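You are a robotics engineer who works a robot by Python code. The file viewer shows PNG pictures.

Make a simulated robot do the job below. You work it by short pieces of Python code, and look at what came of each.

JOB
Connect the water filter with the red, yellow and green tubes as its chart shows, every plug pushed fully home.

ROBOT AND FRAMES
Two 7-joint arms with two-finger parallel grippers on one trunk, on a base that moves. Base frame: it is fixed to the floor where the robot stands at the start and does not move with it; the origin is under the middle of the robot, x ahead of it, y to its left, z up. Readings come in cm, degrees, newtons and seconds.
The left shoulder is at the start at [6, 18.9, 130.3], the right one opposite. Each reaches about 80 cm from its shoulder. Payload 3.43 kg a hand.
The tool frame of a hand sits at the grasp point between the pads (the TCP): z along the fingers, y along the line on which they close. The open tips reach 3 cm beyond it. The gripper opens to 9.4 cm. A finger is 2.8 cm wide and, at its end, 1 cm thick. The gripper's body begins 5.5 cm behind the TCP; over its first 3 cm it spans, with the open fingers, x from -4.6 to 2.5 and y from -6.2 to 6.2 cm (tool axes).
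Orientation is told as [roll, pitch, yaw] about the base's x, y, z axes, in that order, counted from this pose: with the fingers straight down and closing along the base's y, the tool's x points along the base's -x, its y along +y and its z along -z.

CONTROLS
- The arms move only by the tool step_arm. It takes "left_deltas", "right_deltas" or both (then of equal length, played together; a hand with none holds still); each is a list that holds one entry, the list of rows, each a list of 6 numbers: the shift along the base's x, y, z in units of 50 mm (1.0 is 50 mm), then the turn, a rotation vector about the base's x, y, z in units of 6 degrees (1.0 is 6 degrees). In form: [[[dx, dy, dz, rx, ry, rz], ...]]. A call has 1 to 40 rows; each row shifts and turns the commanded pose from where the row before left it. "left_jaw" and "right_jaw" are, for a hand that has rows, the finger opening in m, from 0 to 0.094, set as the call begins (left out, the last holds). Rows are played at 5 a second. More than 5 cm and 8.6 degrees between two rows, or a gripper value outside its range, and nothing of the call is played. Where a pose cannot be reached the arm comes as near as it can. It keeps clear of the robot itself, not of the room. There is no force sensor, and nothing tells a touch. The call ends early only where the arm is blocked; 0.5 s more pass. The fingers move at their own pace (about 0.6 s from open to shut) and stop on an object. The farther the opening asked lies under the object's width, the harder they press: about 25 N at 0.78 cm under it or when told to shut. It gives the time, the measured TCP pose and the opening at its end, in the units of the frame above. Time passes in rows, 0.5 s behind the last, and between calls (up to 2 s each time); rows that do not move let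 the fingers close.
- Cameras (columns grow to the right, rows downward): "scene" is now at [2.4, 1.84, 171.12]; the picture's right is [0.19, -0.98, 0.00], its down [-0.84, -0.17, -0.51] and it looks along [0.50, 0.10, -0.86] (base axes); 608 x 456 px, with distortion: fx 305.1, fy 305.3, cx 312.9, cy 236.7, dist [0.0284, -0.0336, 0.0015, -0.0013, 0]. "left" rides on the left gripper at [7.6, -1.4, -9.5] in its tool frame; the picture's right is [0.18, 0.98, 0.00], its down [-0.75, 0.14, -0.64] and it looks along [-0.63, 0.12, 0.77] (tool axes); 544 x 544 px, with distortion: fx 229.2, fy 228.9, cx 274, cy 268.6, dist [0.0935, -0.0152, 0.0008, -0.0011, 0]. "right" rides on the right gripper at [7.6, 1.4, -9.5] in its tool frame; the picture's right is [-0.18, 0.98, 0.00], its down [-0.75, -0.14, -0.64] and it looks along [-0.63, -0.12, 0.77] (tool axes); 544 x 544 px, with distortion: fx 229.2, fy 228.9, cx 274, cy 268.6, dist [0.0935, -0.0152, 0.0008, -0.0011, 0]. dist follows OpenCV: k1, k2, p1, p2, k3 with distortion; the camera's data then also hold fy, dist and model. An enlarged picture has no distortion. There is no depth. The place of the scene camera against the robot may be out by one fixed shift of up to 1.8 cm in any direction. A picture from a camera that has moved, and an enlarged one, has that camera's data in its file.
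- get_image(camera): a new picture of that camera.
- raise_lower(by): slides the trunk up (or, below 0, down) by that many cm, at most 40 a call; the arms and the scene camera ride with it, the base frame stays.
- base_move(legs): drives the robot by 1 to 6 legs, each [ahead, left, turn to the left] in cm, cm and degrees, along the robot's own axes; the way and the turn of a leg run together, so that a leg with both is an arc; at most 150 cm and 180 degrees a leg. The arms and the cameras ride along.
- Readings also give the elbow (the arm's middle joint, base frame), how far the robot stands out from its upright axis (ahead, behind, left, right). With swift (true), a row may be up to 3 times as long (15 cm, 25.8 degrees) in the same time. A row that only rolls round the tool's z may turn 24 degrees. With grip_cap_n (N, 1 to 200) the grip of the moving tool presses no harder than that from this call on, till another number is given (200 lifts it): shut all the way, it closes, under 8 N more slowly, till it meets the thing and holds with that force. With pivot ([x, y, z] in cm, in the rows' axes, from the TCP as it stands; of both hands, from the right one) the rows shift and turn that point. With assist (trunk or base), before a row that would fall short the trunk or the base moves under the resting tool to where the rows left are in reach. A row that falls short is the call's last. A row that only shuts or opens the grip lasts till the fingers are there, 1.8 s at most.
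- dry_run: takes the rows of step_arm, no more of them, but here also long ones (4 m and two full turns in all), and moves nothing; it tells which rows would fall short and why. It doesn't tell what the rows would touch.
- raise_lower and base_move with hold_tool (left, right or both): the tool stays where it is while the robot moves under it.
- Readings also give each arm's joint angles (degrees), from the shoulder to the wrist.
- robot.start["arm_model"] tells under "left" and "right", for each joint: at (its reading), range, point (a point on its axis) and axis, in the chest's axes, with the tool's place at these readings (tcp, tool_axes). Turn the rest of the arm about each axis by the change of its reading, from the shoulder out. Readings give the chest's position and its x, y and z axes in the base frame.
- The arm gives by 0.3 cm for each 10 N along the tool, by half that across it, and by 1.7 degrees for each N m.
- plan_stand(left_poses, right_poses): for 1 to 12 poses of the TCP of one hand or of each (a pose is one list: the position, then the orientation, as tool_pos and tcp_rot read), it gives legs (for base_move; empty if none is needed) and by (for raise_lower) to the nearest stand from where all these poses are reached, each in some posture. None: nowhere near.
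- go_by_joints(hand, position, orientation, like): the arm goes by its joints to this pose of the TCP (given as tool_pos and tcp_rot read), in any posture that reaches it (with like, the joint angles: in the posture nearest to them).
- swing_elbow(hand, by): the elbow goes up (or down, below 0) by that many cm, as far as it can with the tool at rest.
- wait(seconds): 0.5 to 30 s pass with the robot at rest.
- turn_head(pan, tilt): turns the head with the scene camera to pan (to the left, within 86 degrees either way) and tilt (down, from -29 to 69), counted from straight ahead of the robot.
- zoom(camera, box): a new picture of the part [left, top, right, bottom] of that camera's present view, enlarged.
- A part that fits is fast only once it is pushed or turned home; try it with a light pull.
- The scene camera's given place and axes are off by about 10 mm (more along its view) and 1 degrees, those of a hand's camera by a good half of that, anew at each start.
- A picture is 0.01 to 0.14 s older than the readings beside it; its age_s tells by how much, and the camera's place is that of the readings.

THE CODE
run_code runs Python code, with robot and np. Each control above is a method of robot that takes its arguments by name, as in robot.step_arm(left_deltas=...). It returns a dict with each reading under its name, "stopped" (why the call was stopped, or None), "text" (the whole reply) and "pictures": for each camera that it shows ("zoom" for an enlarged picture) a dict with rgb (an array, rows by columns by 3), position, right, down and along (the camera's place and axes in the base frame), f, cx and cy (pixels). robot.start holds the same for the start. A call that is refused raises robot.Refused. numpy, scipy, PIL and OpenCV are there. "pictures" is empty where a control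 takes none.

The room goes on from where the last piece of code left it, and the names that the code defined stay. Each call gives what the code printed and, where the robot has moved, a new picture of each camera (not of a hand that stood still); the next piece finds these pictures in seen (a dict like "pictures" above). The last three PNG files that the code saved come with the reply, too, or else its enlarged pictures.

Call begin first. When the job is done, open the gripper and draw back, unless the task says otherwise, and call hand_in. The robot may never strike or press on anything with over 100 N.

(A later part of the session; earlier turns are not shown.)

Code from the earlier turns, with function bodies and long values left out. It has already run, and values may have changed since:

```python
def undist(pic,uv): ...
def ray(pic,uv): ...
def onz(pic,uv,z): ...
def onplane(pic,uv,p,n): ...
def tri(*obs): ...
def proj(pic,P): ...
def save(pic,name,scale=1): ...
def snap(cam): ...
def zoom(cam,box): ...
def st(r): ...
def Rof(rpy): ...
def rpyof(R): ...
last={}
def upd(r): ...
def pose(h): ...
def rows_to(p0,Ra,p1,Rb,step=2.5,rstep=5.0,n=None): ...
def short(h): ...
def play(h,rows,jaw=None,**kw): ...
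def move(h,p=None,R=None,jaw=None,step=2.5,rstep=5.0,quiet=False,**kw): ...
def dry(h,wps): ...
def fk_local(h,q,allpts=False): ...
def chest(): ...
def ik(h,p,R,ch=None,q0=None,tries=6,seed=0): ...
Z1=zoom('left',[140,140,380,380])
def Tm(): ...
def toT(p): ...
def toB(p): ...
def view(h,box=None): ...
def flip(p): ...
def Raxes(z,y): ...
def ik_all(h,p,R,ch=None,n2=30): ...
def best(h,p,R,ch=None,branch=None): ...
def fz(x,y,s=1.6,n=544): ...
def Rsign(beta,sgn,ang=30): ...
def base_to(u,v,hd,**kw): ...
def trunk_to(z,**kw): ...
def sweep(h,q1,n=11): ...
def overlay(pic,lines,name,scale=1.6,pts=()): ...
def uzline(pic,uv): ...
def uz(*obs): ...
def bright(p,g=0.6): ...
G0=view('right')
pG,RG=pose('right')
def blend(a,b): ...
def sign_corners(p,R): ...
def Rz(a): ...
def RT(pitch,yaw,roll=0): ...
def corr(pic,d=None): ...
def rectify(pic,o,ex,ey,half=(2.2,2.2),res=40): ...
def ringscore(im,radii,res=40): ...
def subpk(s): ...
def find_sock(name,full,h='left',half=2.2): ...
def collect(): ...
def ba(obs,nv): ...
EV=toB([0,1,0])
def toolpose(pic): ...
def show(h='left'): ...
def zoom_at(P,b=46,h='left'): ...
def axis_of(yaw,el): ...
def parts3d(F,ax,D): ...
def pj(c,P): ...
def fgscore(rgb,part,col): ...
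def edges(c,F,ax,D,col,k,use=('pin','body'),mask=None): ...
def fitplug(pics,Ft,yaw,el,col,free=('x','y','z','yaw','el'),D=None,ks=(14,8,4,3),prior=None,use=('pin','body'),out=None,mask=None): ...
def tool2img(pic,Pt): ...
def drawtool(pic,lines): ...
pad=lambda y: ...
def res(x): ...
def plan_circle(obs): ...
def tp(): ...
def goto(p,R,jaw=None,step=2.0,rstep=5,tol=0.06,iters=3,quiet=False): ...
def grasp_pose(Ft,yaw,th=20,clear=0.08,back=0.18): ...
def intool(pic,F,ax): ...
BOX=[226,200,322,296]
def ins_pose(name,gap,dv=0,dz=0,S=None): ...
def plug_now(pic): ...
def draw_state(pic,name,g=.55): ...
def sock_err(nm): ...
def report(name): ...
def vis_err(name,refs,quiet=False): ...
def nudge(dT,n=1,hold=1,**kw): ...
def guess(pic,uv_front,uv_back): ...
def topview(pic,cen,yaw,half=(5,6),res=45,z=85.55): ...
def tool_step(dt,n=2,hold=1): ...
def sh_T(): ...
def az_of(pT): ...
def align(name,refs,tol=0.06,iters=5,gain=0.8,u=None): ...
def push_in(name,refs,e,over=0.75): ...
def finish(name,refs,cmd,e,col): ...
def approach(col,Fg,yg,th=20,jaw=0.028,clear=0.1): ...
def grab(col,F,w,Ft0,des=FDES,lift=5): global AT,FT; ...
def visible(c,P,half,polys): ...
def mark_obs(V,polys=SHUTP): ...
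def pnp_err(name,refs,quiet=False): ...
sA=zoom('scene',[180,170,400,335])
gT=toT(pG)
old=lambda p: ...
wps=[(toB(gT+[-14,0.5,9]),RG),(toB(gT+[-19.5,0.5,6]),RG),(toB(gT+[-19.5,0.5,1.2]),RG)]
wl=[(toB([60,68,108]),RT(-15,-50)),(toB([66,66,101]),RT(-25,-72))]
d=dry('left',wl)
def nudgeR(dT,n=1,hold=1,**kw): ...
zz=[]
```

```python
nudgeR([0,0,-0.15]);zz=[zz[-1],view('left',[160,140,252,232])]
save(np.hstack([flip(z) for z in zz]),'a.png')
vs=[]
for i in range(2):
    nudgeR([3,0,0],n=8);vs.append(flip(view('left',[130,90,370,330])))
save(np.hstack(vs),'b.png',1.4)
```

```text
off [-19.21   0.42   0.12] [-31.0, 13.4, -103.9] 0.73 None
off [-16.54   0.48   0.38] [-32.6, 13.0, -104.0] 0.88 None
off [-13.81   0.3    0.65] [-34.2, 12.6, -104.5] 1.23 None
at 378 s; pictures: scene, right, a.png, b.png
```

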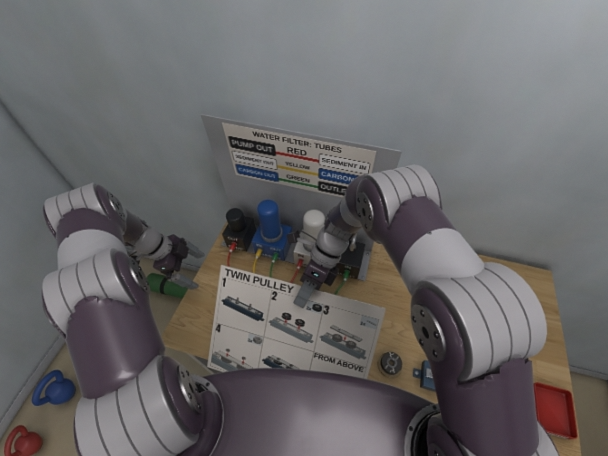

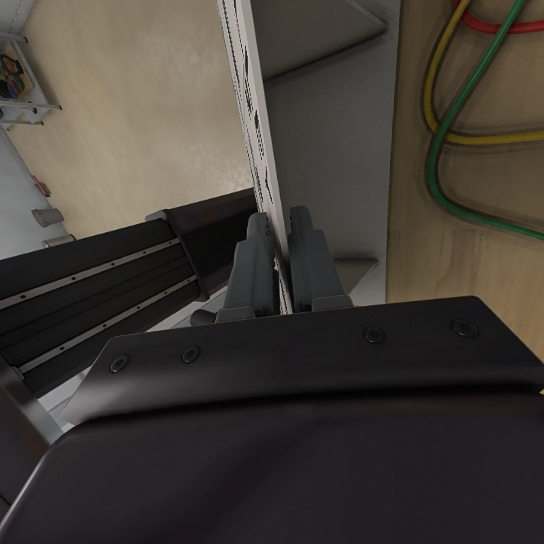

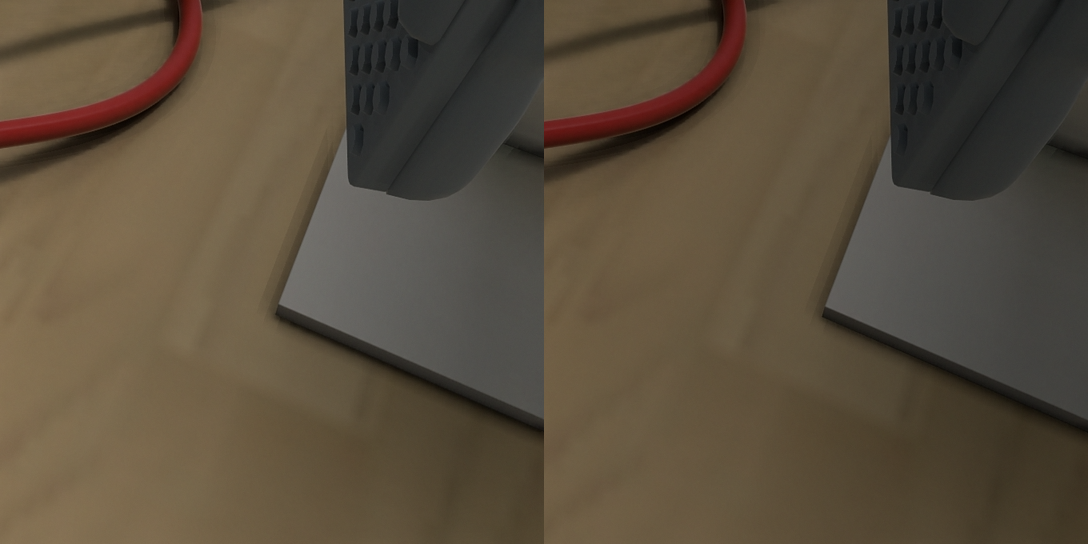

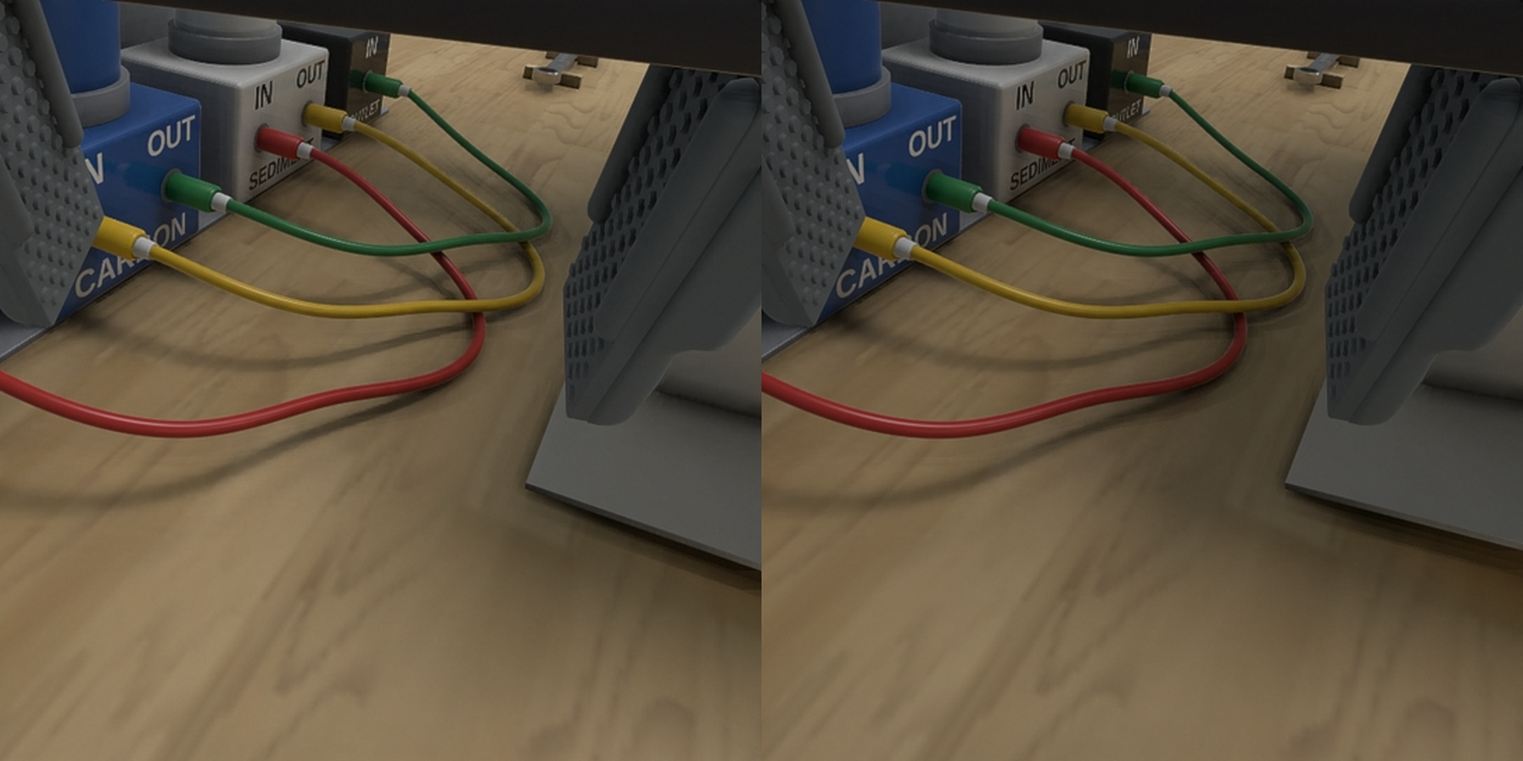

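```python
vs=[]
for i in range(2):
    nudgeR([-3,0,0],n=8);vs.append(flip(view('left',[20,70,280,330])))
save(np.hstack(vs),'b.png',1.3)
G5=view('right');save(blend(G0,G5),'a.png')
```

```text
off [-16.53   0.54   0.41] [-32.3, 13.2, -104.2] 0.86 None
off [-19.13   0.53   0.03] [-31.0, 13.5, -103.9] 0.72 None
at 382 s; pictures: scene, right, b.png, a.png
```

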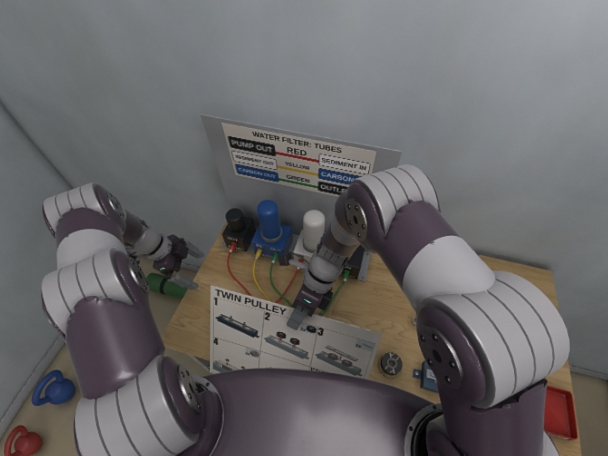

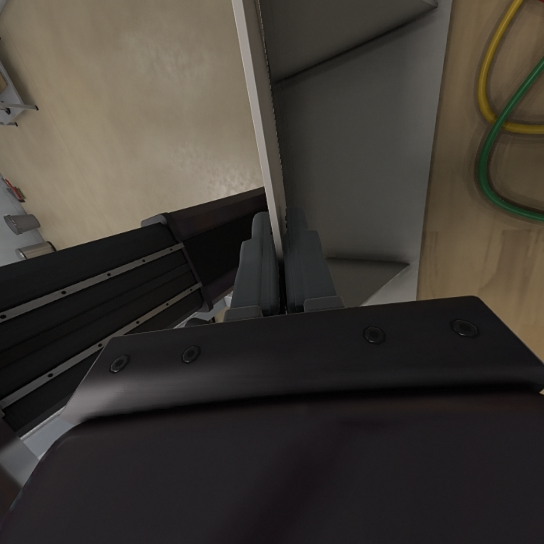

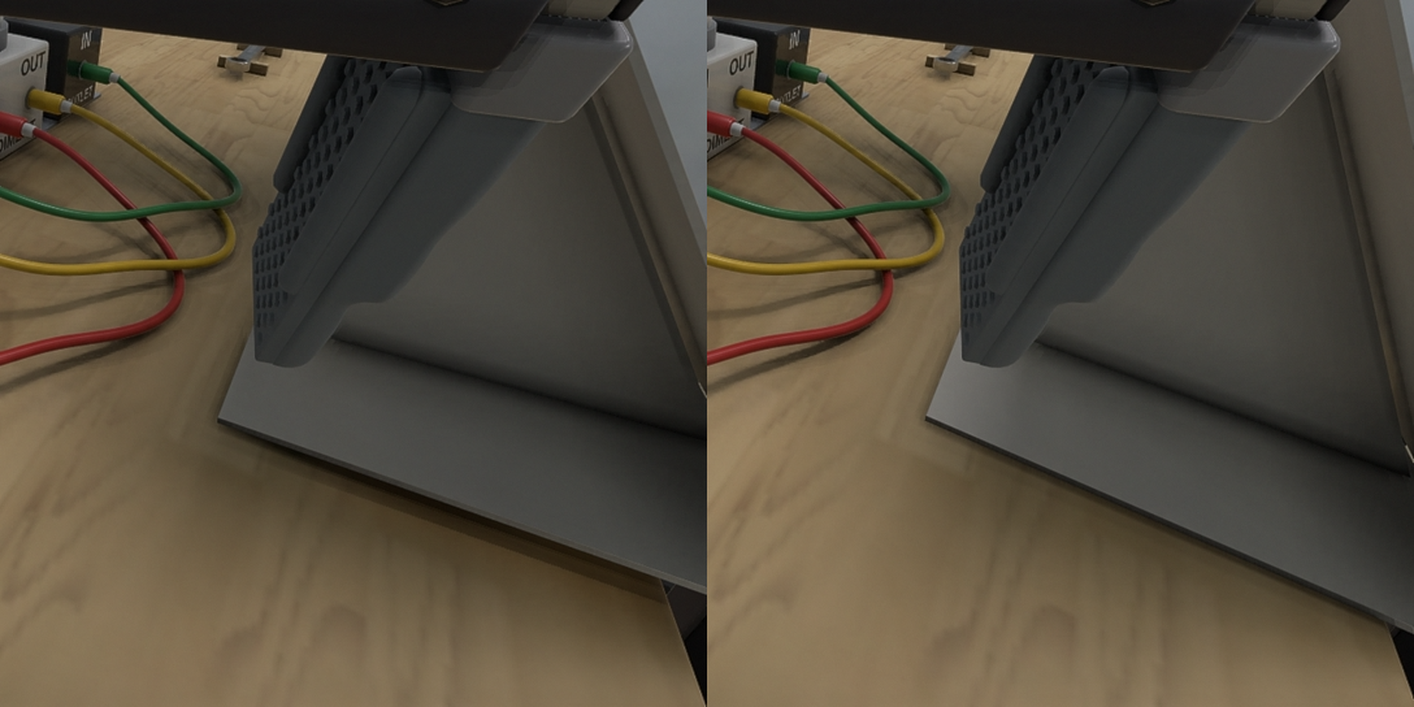

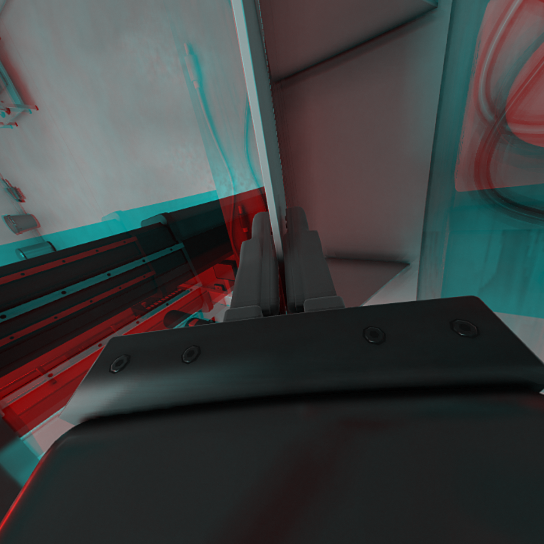

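```python
def glide(d,steps):
    for i in range(steps):
        nudgeR([d,0,0],n=4)
        if last['right_opening']>0.78 or last['right_tcp_rot'][0]<-32.0: print('tilting');return False
    return True
nudgeR([0,0,0.25]);z_a=view('left',[160,140,252,232])
ok=glide(1.0,3)
z_b=view('left',[160,140,252,232]);save(np.hstack([flip(z_a),flip(z_b)]),'a.png')
save(flip(view('left',[130,90,370,330])),'b.png',1.4)
```

```text
off [-19.35   0.49   0.05] [-30.9, 13.4, -103.8] 0.72 None
off [-18.47   0.53   0.13] [-30.9, 13.4, -103.8] 0.72 None
off [-17.38   0.42   0.14] [-31.0, 13.4, -103.8] 0.72 None
off [-16.25   0.52   0.19] [-31.0, 13.3, -103.8] 0.72 None
at 386 s; pictures: scene, right, a.png, b.png
```

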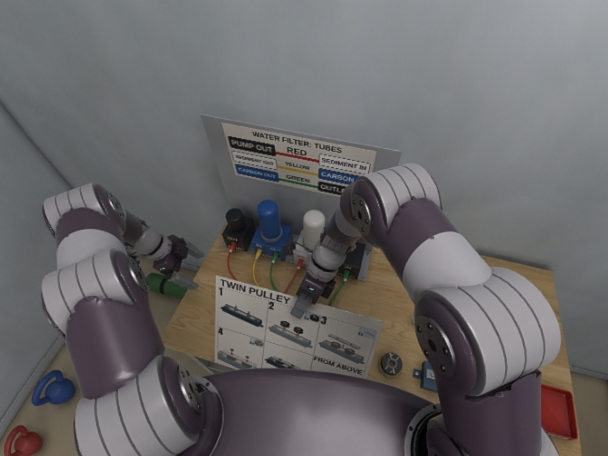

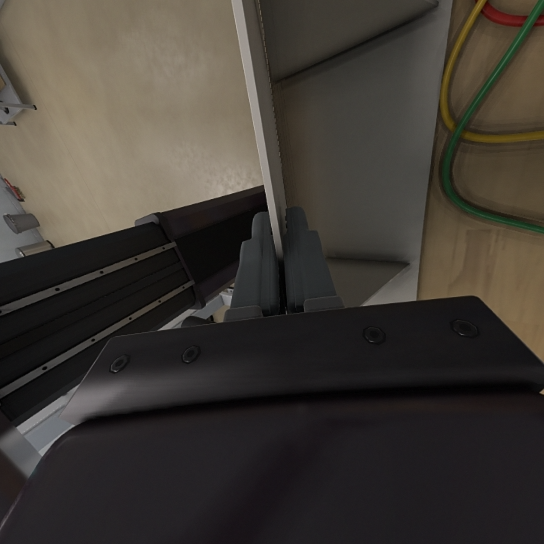

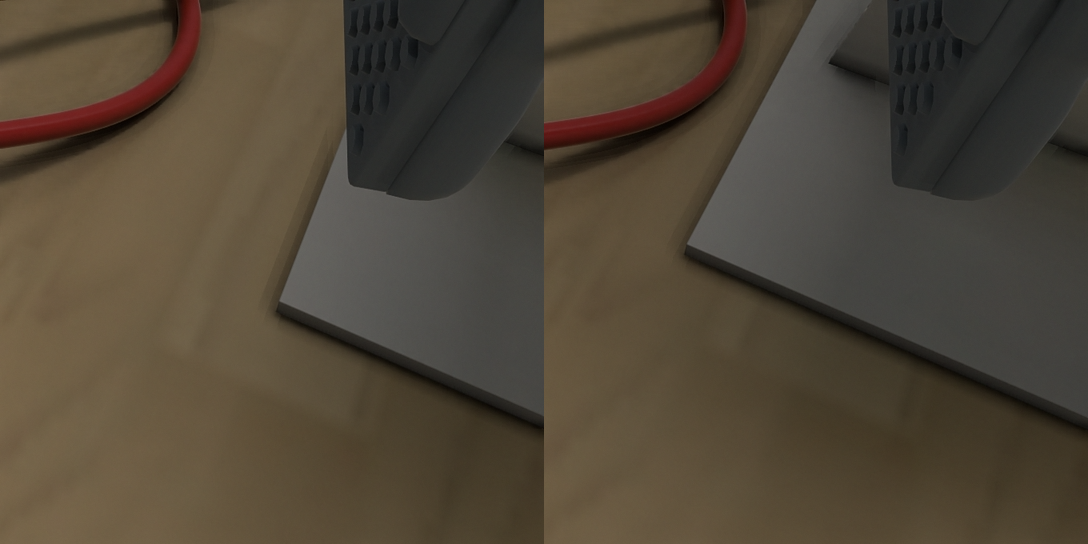

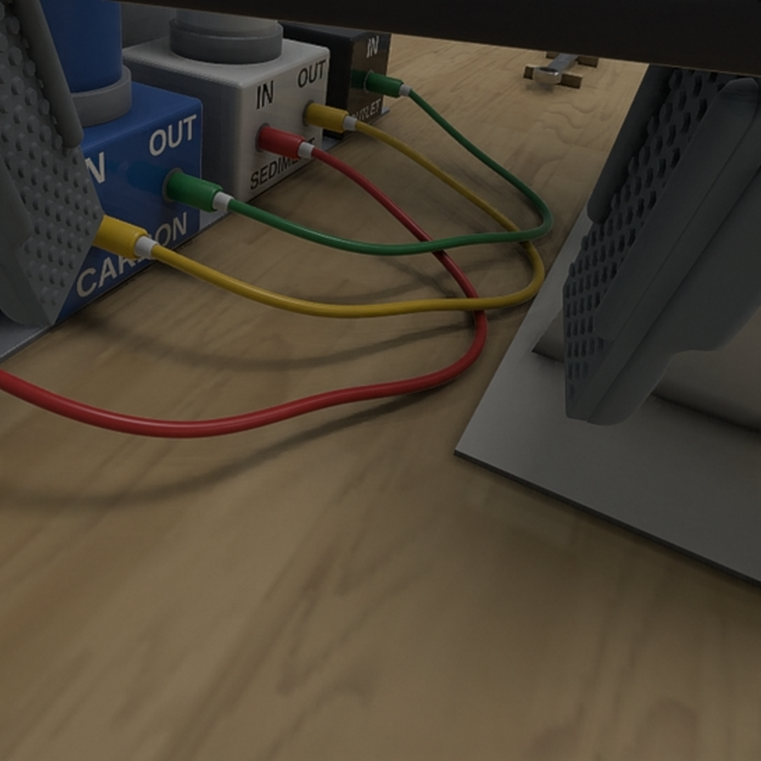

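```python
vs=[]
ok=glide(0.85,3);vs.append(flip(view('left',[150,90,390,330])))
if ok: ok=glide(0.85,3)
vs.append(flip(view('left',[150,90,390,330])))
save(np.hstack(vs),'b.png',1.4)
```

```text
off [-15.42   0.52   0.26] [-30.8, 13.4, -104.1] 0.72 None
off [-14.67   0.49   0.19] [-31.0, 13.1, -103.9] 0.72 None
off [-13.95   0.44   0.18] [-31.5, 13.3, -104.1] 0.72 None
off [-13.11   0.31   0.17] [-31.5, 13.2, -103.9] 0.75 None
off [-12.29   0.59   0.27] [-31.6, 13.2, -104.0] 0.79 None
tilting
at 392 s; pictures: scene, right, b.png
```

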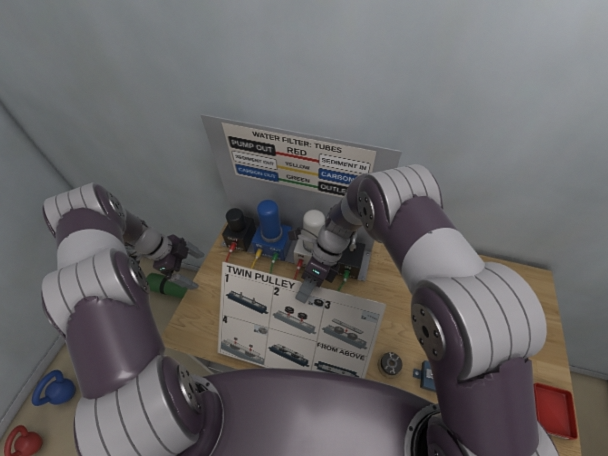

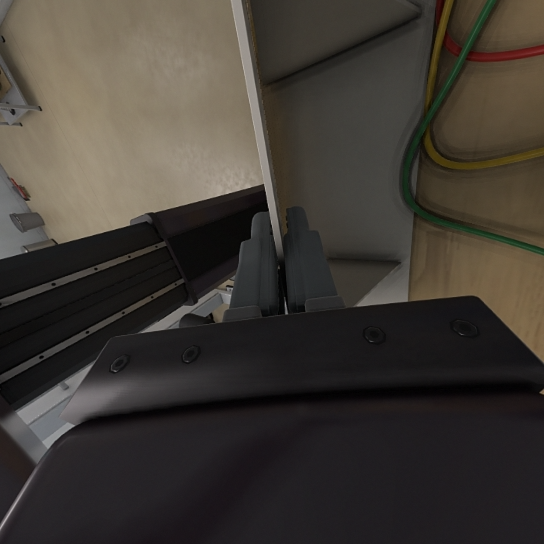

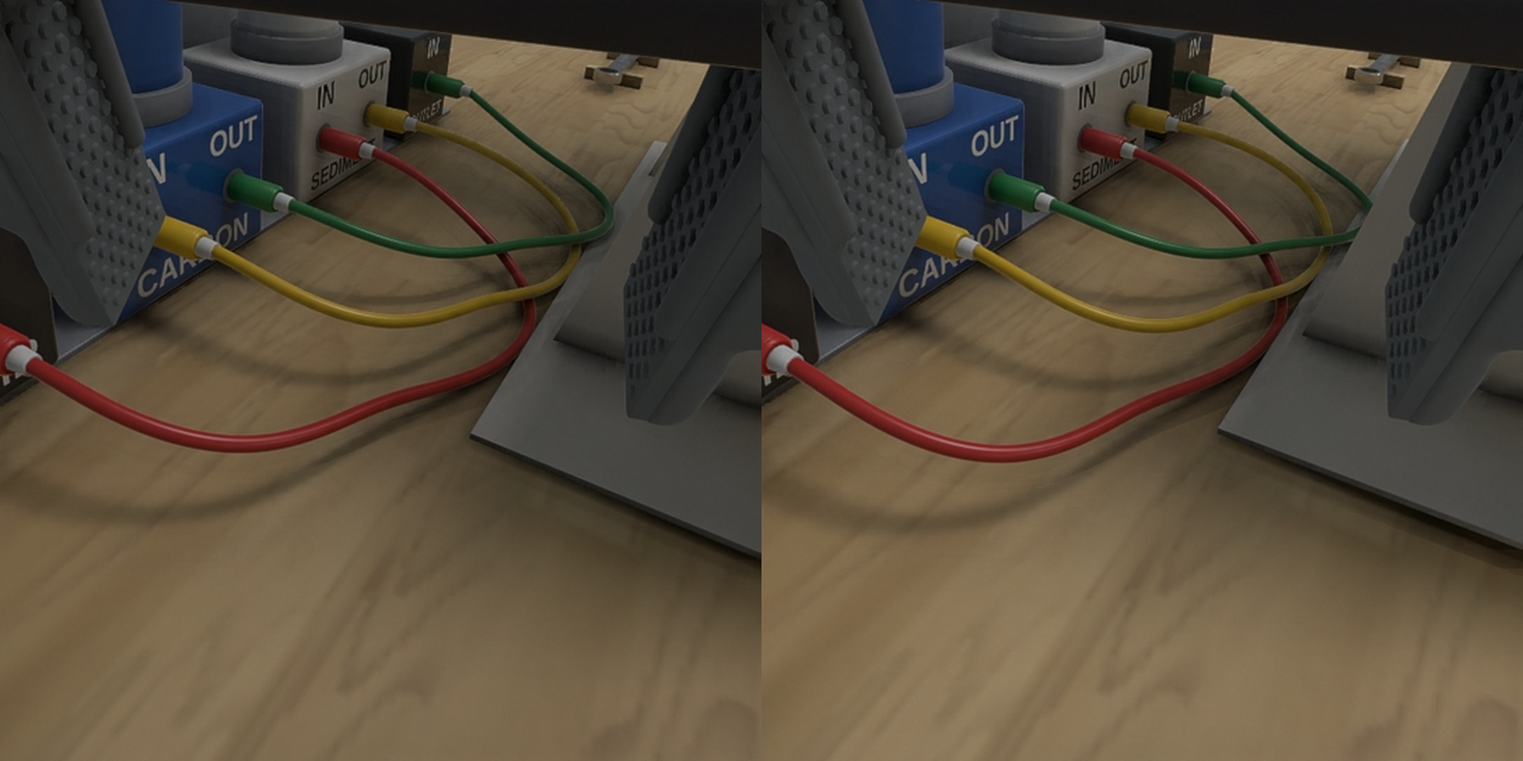

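```python
nudgeR([-7.25,0,0],n=14)
save(flip(view('left',[150,90,390,330])),'b.png',1.4)
cZ1=corr(Z1);print('strut top',toT(onplane(cZ1,fz(680,320),toB([0,43,0]),EV)).round(1),toT(onplane(cZ1,fz(557,543),toB([0,43,0]),EV)).round(1))
for p,a in (([67.5,51,88.4],(-15,-105)),([67.5,51,88.4],(-20,-115)),([74,55.5,99],(-25,-85)),([74,55.5,99],(-35,-90)),([73,55,99],(-40,-100))):
    print(p,a,best('left',toB(p),RT(*a),None,'n'),best('left',toB(p),RT(*a),None,'f'))
```

```text
off [-19.34   0.41   0.34] [-30.7, 13.2, -104.1] 0.73 None
strut top [ 76.2  43.  100.2] [80.7 43.  84.8]
[67.5, 51, 88.4] (-15, -105) (22, [15.0, 84.0, 28.0, 48.0, 22.0, 32.0, -150.0]) (10, [15.0, 102.0, -13.0, 76.0, -154.0, -27.0, 26.0])
[67.5, 51, 88.4] (-20, -115) (15, [16.0, 92.0, 16.0, 49.0, 20.0, 40.0, -157.0]) (5, [16.0, 105.0, -13.0, 68.0, -159.0, -38.0, 21.0])
[74, 55.5, 99] (-25, -85) (7, [21.0, 93.0, -13.0, 69.0, 31.0, 48.0, -140.0]) (15, [21.0, 91.0, -9.0, 67.0, -149.0, -48.0, 40.0])
[74, 55.5, 99] (-35, -90) (-10, [24.0, 101.0, -13.0, 53.0, 32.0, 65.0, -144.0]) (16, [24.0, 99.0, -9.0, 51.0, -148.0, -65.0, 36.0])
[73, 55, 99] (-40, -100) (-25, [24.0, 109.0, -13.0, 36.0, 28.0, 80.0, -146.0]) (12, [24.0, 109.0, -13.0, 36.0, -152.0, -80.0, 34.0])
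at 395 s; pictures: scene, right, b.png
```

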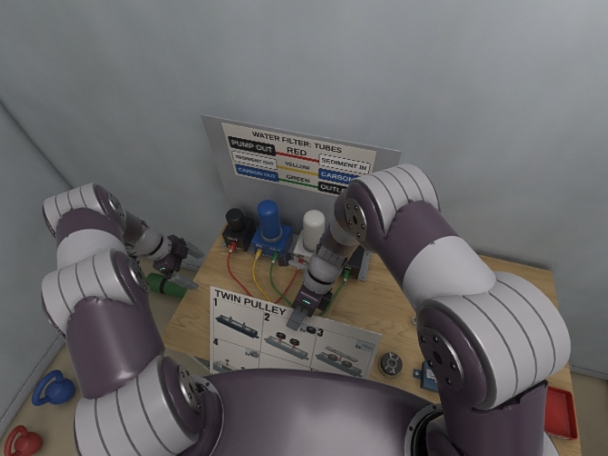

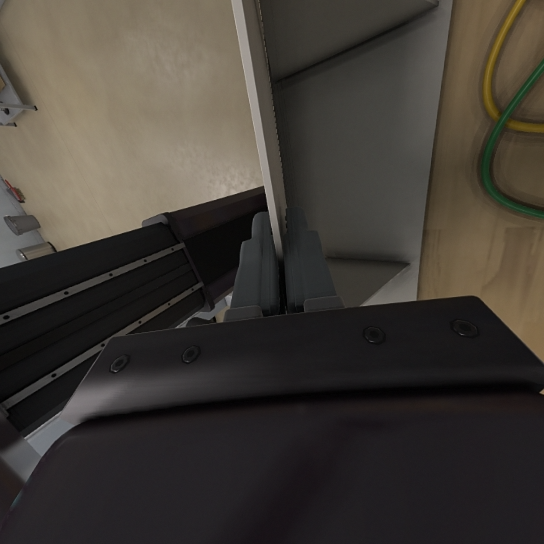

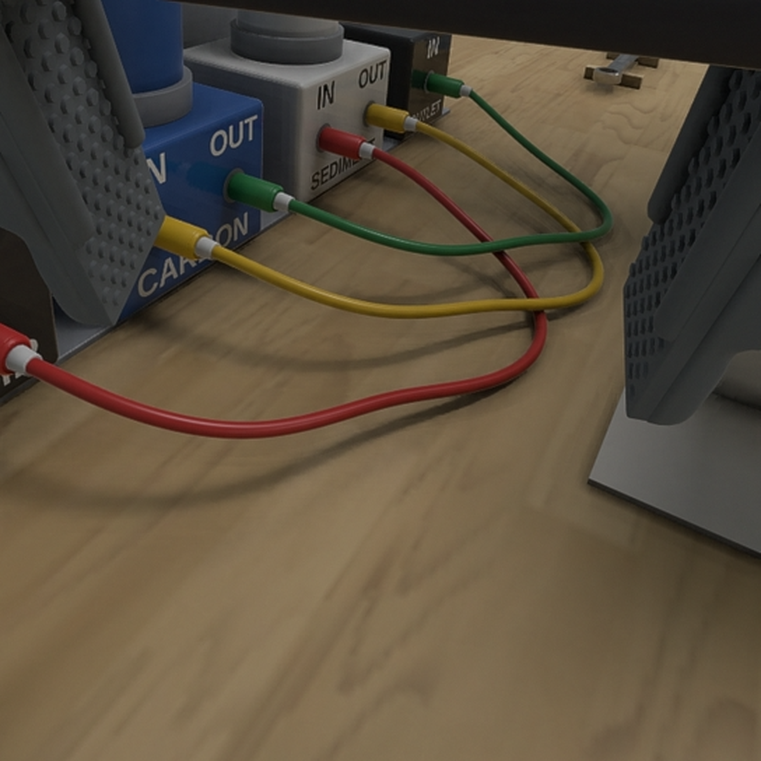

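```python
Vt=view('left',[150,90,390,330]);ct=corr(Vt)
redsA=np.array([(160,290),(160,325),(180,360),(215,385),(250,408),(285,438),(320,459),(355,466),(390,457),(415,435),(440,390),(460,345),(472,300)])/1.5
from scipy.interpolate import interp1d
cs_=interp1d(np.arange(len(redsA)),redsA,axis=0)(np.linspace(0,len(redsA)-1,300))
sA2=dict(sA);sA2['position']=np.array(sA['position'])+toB(np.array([82.1,62.5,89.5])-toT(onz(sA,(168/1.5,240/1.5),89.5)))
for uv in [(60,385),(140,418),(240,431),(330,416),(400,396),(480,384),(525,360),(541,325)]:
    q=fz(*uv,s=1.4);best_=min(((tri((ct,q),(sA2,b))) for b in cs_[:220 if uv[0]>470 else 160]),key=lambda t:t[1][0]);print(uv,toT(best_[0]).round(1),best_[1],toT(onz(ct,q,85.6)).round(1))
```

```text
(60, 385) [78.3 62.5 88.8] [0.56, 0.56] [82.4 59.9 85.6]
(140, 418) [76.  61.9 88.6] [0.02, 0.02] [78.4 59.6 85.6]
(240, 431) [73.  60.3 88.3] [0.0, 0.0] [74.8 58.  85.6]
(330, 416) [70.9 58.  88.3] [0.0, 0.0] [72.3 55.4 85.6]
(400, 396) [69.4 55.5 88. ] [0.01, 0.01] [70.5 52.8 85.6]
(480, 384) [67.5 51.9 87. ] [0.01, 0.01] [67.9 50.2 85.6]
(525, 360) [66.2 50.6 87.9] [0.01, 0.01] [66.8 47.4 85.6]
(541, 325) [65.8 51.  90. ] [0.01, 0.01] [67.  44.2 85.6]
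at 395 s; pictures: 878_zoom.png
```

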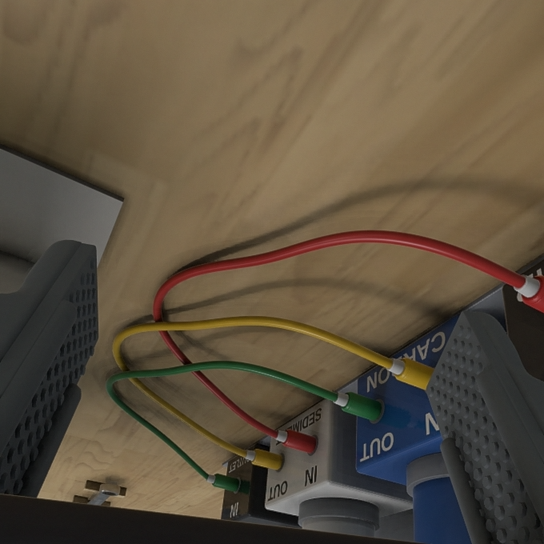

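```python
Rt=RT(-15,-110);pt=toB([68.0,51.0,88.42])
d=dry('left',[(pt+[0,0,8]+toB([0,3,0]),Rt),(pt,Rt),(toB([73,55,99]),RT(-22,-88))])
if 'fall short' not in d['text']:
    goto(pt+[0,0,8]+toB([0,3,0]),Rt,jaw=0.035,iters=1)
    goto(pt+[0,0,2.5],Rt,step=1,iters=2,tol=0.2)
    V=view('left');save(topview(V,[67.8,50.5],-110,z=85.8),'a.png')
```

```text
every row is in reach
at [67.77 53.95 96.69] [  -0.1  -15.2 -110.3] err [-0.23 -0.05  0.27] open 3.54 q [17.7, 75.7, 12.5, 72.6, 19.4, 31.8, -155.0]
at [68.08 51.25 90.95] [  -0.1  -15.3 -110.1] err [0.08 0.25 0.03] open 3.54 q [14.3, 85.8, 12.3, 64.1, 21.8, 30.3, -154.0]
at 399 s; pictures: scene, left, a.png
```

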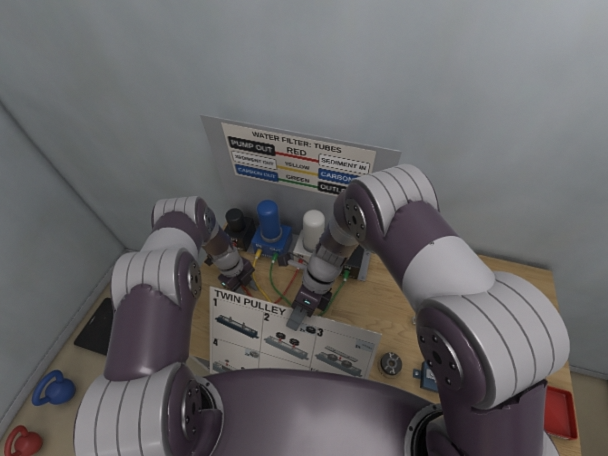

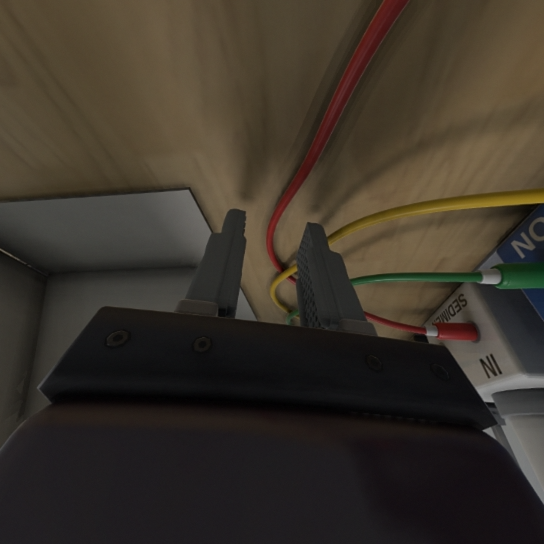

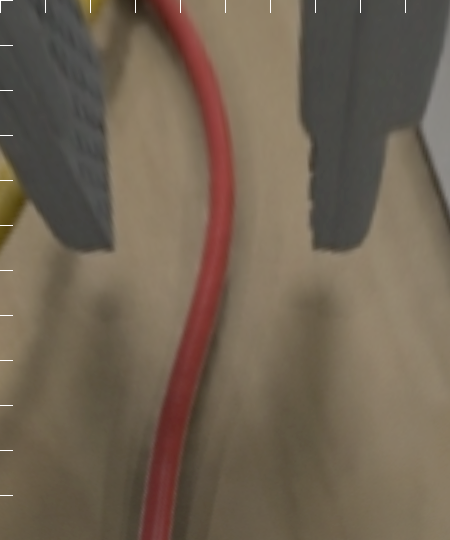

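```python
Rt=RT(-15,-114);pt=toB([68.25,50.9,88.4])
goto(pt,Rt,jaw=0.022,step=0.7,iters=1)
play('left',[[0]*6]*4,jaw=0.0015);short('left')
za=view('left',BOX)
goto(toB([68.6,51.6,92.4]),Rt,step=0.6,iters=1)
zb=view('left',BOX);save(np.hstack([bright(za),bright(zb)]),'a.png')
sB=zoom('scene',[200,215,380,350]);save(sB,'b.png',1.4)
```

```text
at [68.13 50.67 88.52] [  -0.1  -15.  -113.6] err [-0.12 -0.23  0.12] open 2.21 q [13.4, 91.3, 10.9, 58.8, 19.9, 31.3, -154.6]
left [72.34, 44.51, 88.63] [0.2, -14.8, -119.2] open 0.52 q [13.3, 91.3, 11.0, 58.8, 20.0, 31.1, -155.1] stopped None t 401.9
at [68.32 51.52 92.38] [   0.3  -14.9 -114.1] err [-0.28 -0.08 -0.02] open 0.52 q [14.2, 83.0, 12.9, 65.4, 19.8, 31.1, -155.7]
at 404 s; pictures: scene, left, a.png, b.png
```

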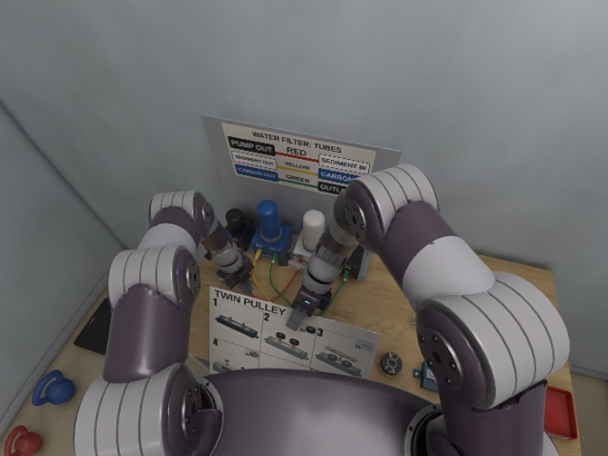

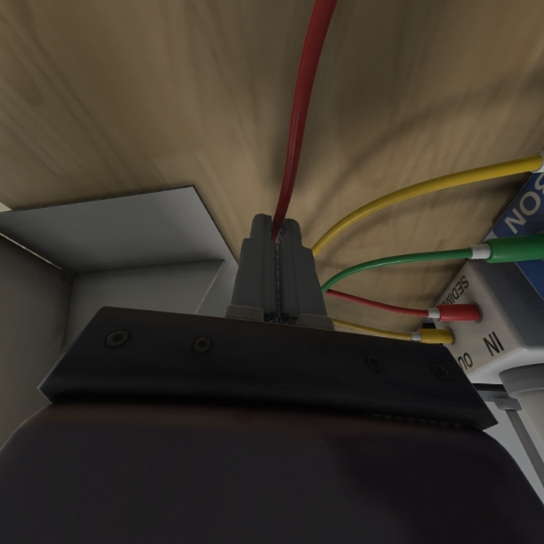

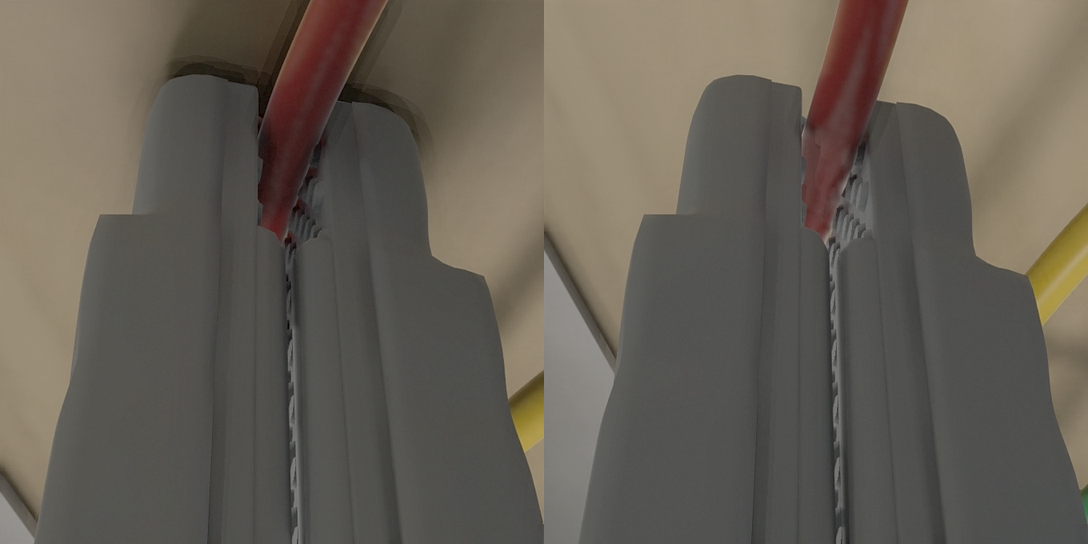

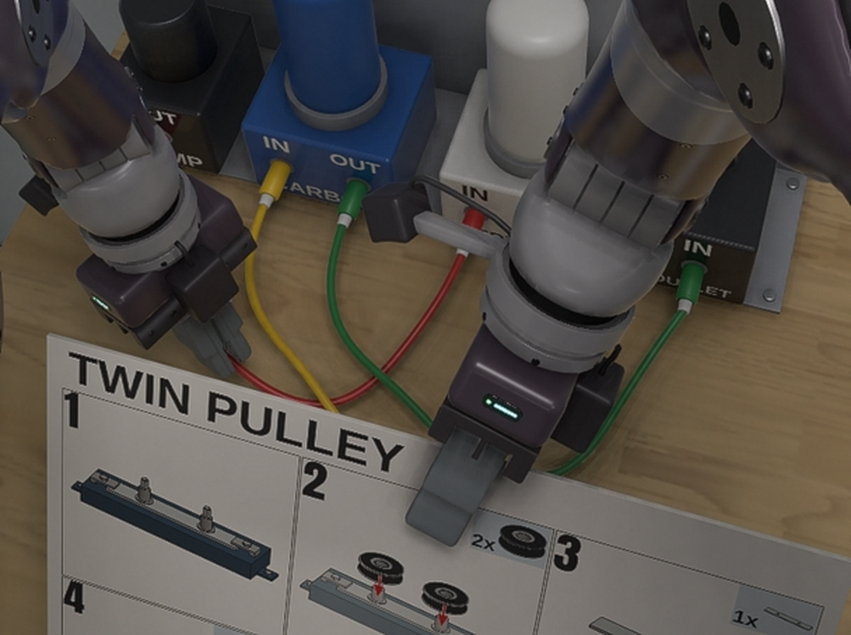

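```python
wl=[(toB([70.5,53.5,97]),RT(-22,-100)),(toB([73,55,100]),RT(-26,-86))]
d=dry('left',wl)
if 'fall short' not in d['text']:
    for p,R in wl: goto(p,R,step=0.6,rstep=2,iters=1)
sB=zoom('scene',[200,215,380,350]);save(sB,'b.png',1.4)
save(flip(view('left')),'a.png',1.6)
save(view('right'),'c.png',1.4)
```

```text
every row is in reach
at [70.47 53.56 96.95] [  -0.2  -22.1 -100.1] err [-0.03  0.06 -0.05] open 0.52 q [18.8, 81.2, 9.3, 63.2, 25.2, 43.5, -149.4]
at [ 73.09  55.11 100.04] [ -0.2 -25.9 -85.8] err [0.09 0.11 0.04] open 0.52 q [21.4, 79.8, 7.6, 61.8, 31.7, 47.7, -141.8]
at 409 s; pictures: scene, left, b.png, a.png, c.png
```

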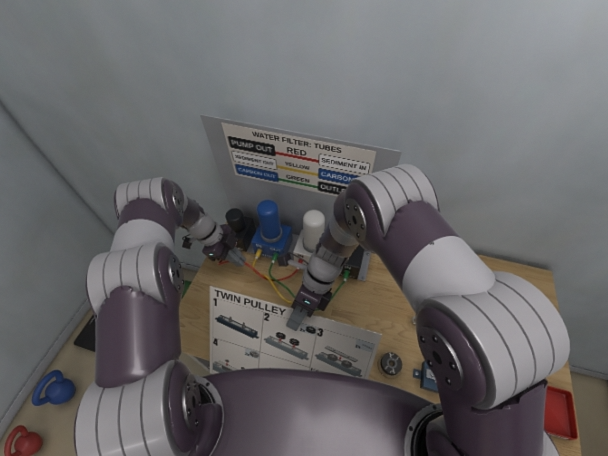

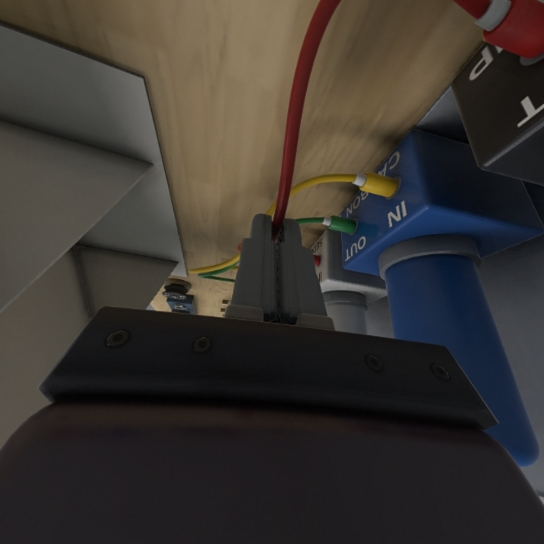

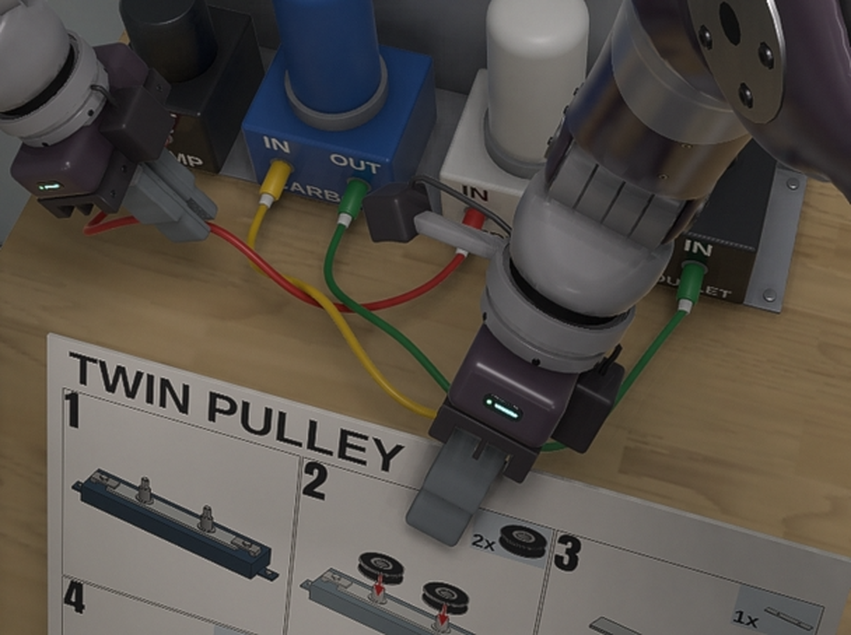

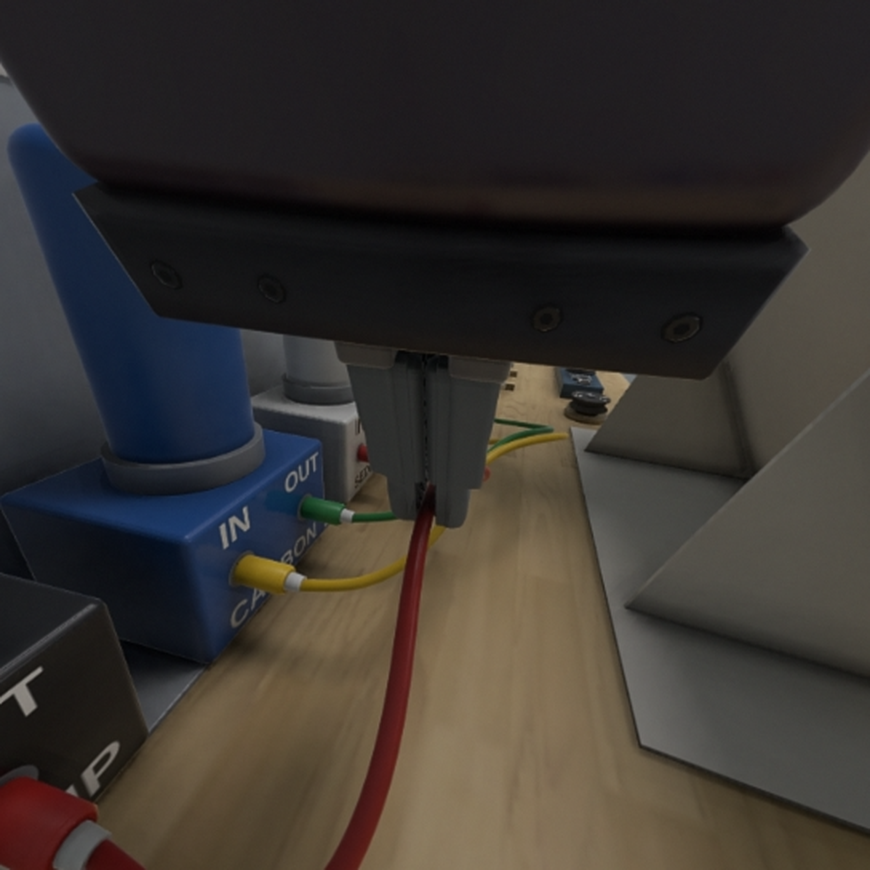

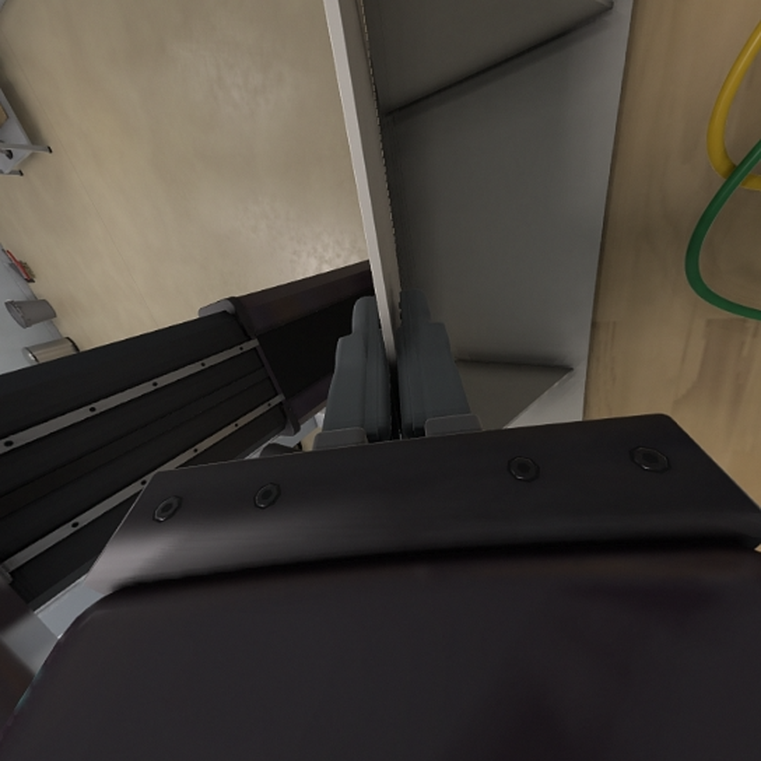

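```python
V=view('left');c=corr(V)
print('plate corner',toT(onz(c,(145,77),85.8)).round(2),'strut foot',toT(onz(c,(152,165),85.8)).round(2),'far corner',toT(onz(c,(188,276),85.8)).round(2))
goto(toB([74.8,55,101]),RT(-28,-82),step=0.5,rstep=2,iters=1)
nudgeR([0,-0.5,0.3],n=2)
nudgeR([5,0,0],n=8);nudgeR([4,0,0],n=8)
save(flip(view('left')),'a.png',1.6)
sB=zoom('scene',[200,195,380,330]);save(sB,'b.png',1.4)
```

```text
plate corner [62.69 53.03 85.8 ] strut foot [61.25 44.5  85.8 ] far corner [62.17 12.21 85.8 ]
at [ 74.75  54.9  100.86] [  0.1 -27.9 -82. ] err [-0.05 -0.1  -0.14] open 0.52 q [21.2, 80.8, 6.3, 59.6, 34.2, 50.1, -138.9]
off [-19.54   0.02   0.43] [-30.7, 12.9, -104.0] 0.73 None
off [-14.43  -0.16   0.54] [-30.7, 13.3, -103.9] 0.73 None
off [-10.42   0.05   0.41] [-30.6, 13.3, -103.9] 0.73 None
at 415 s; pictures: scene, right, left, a.png, b.png
```

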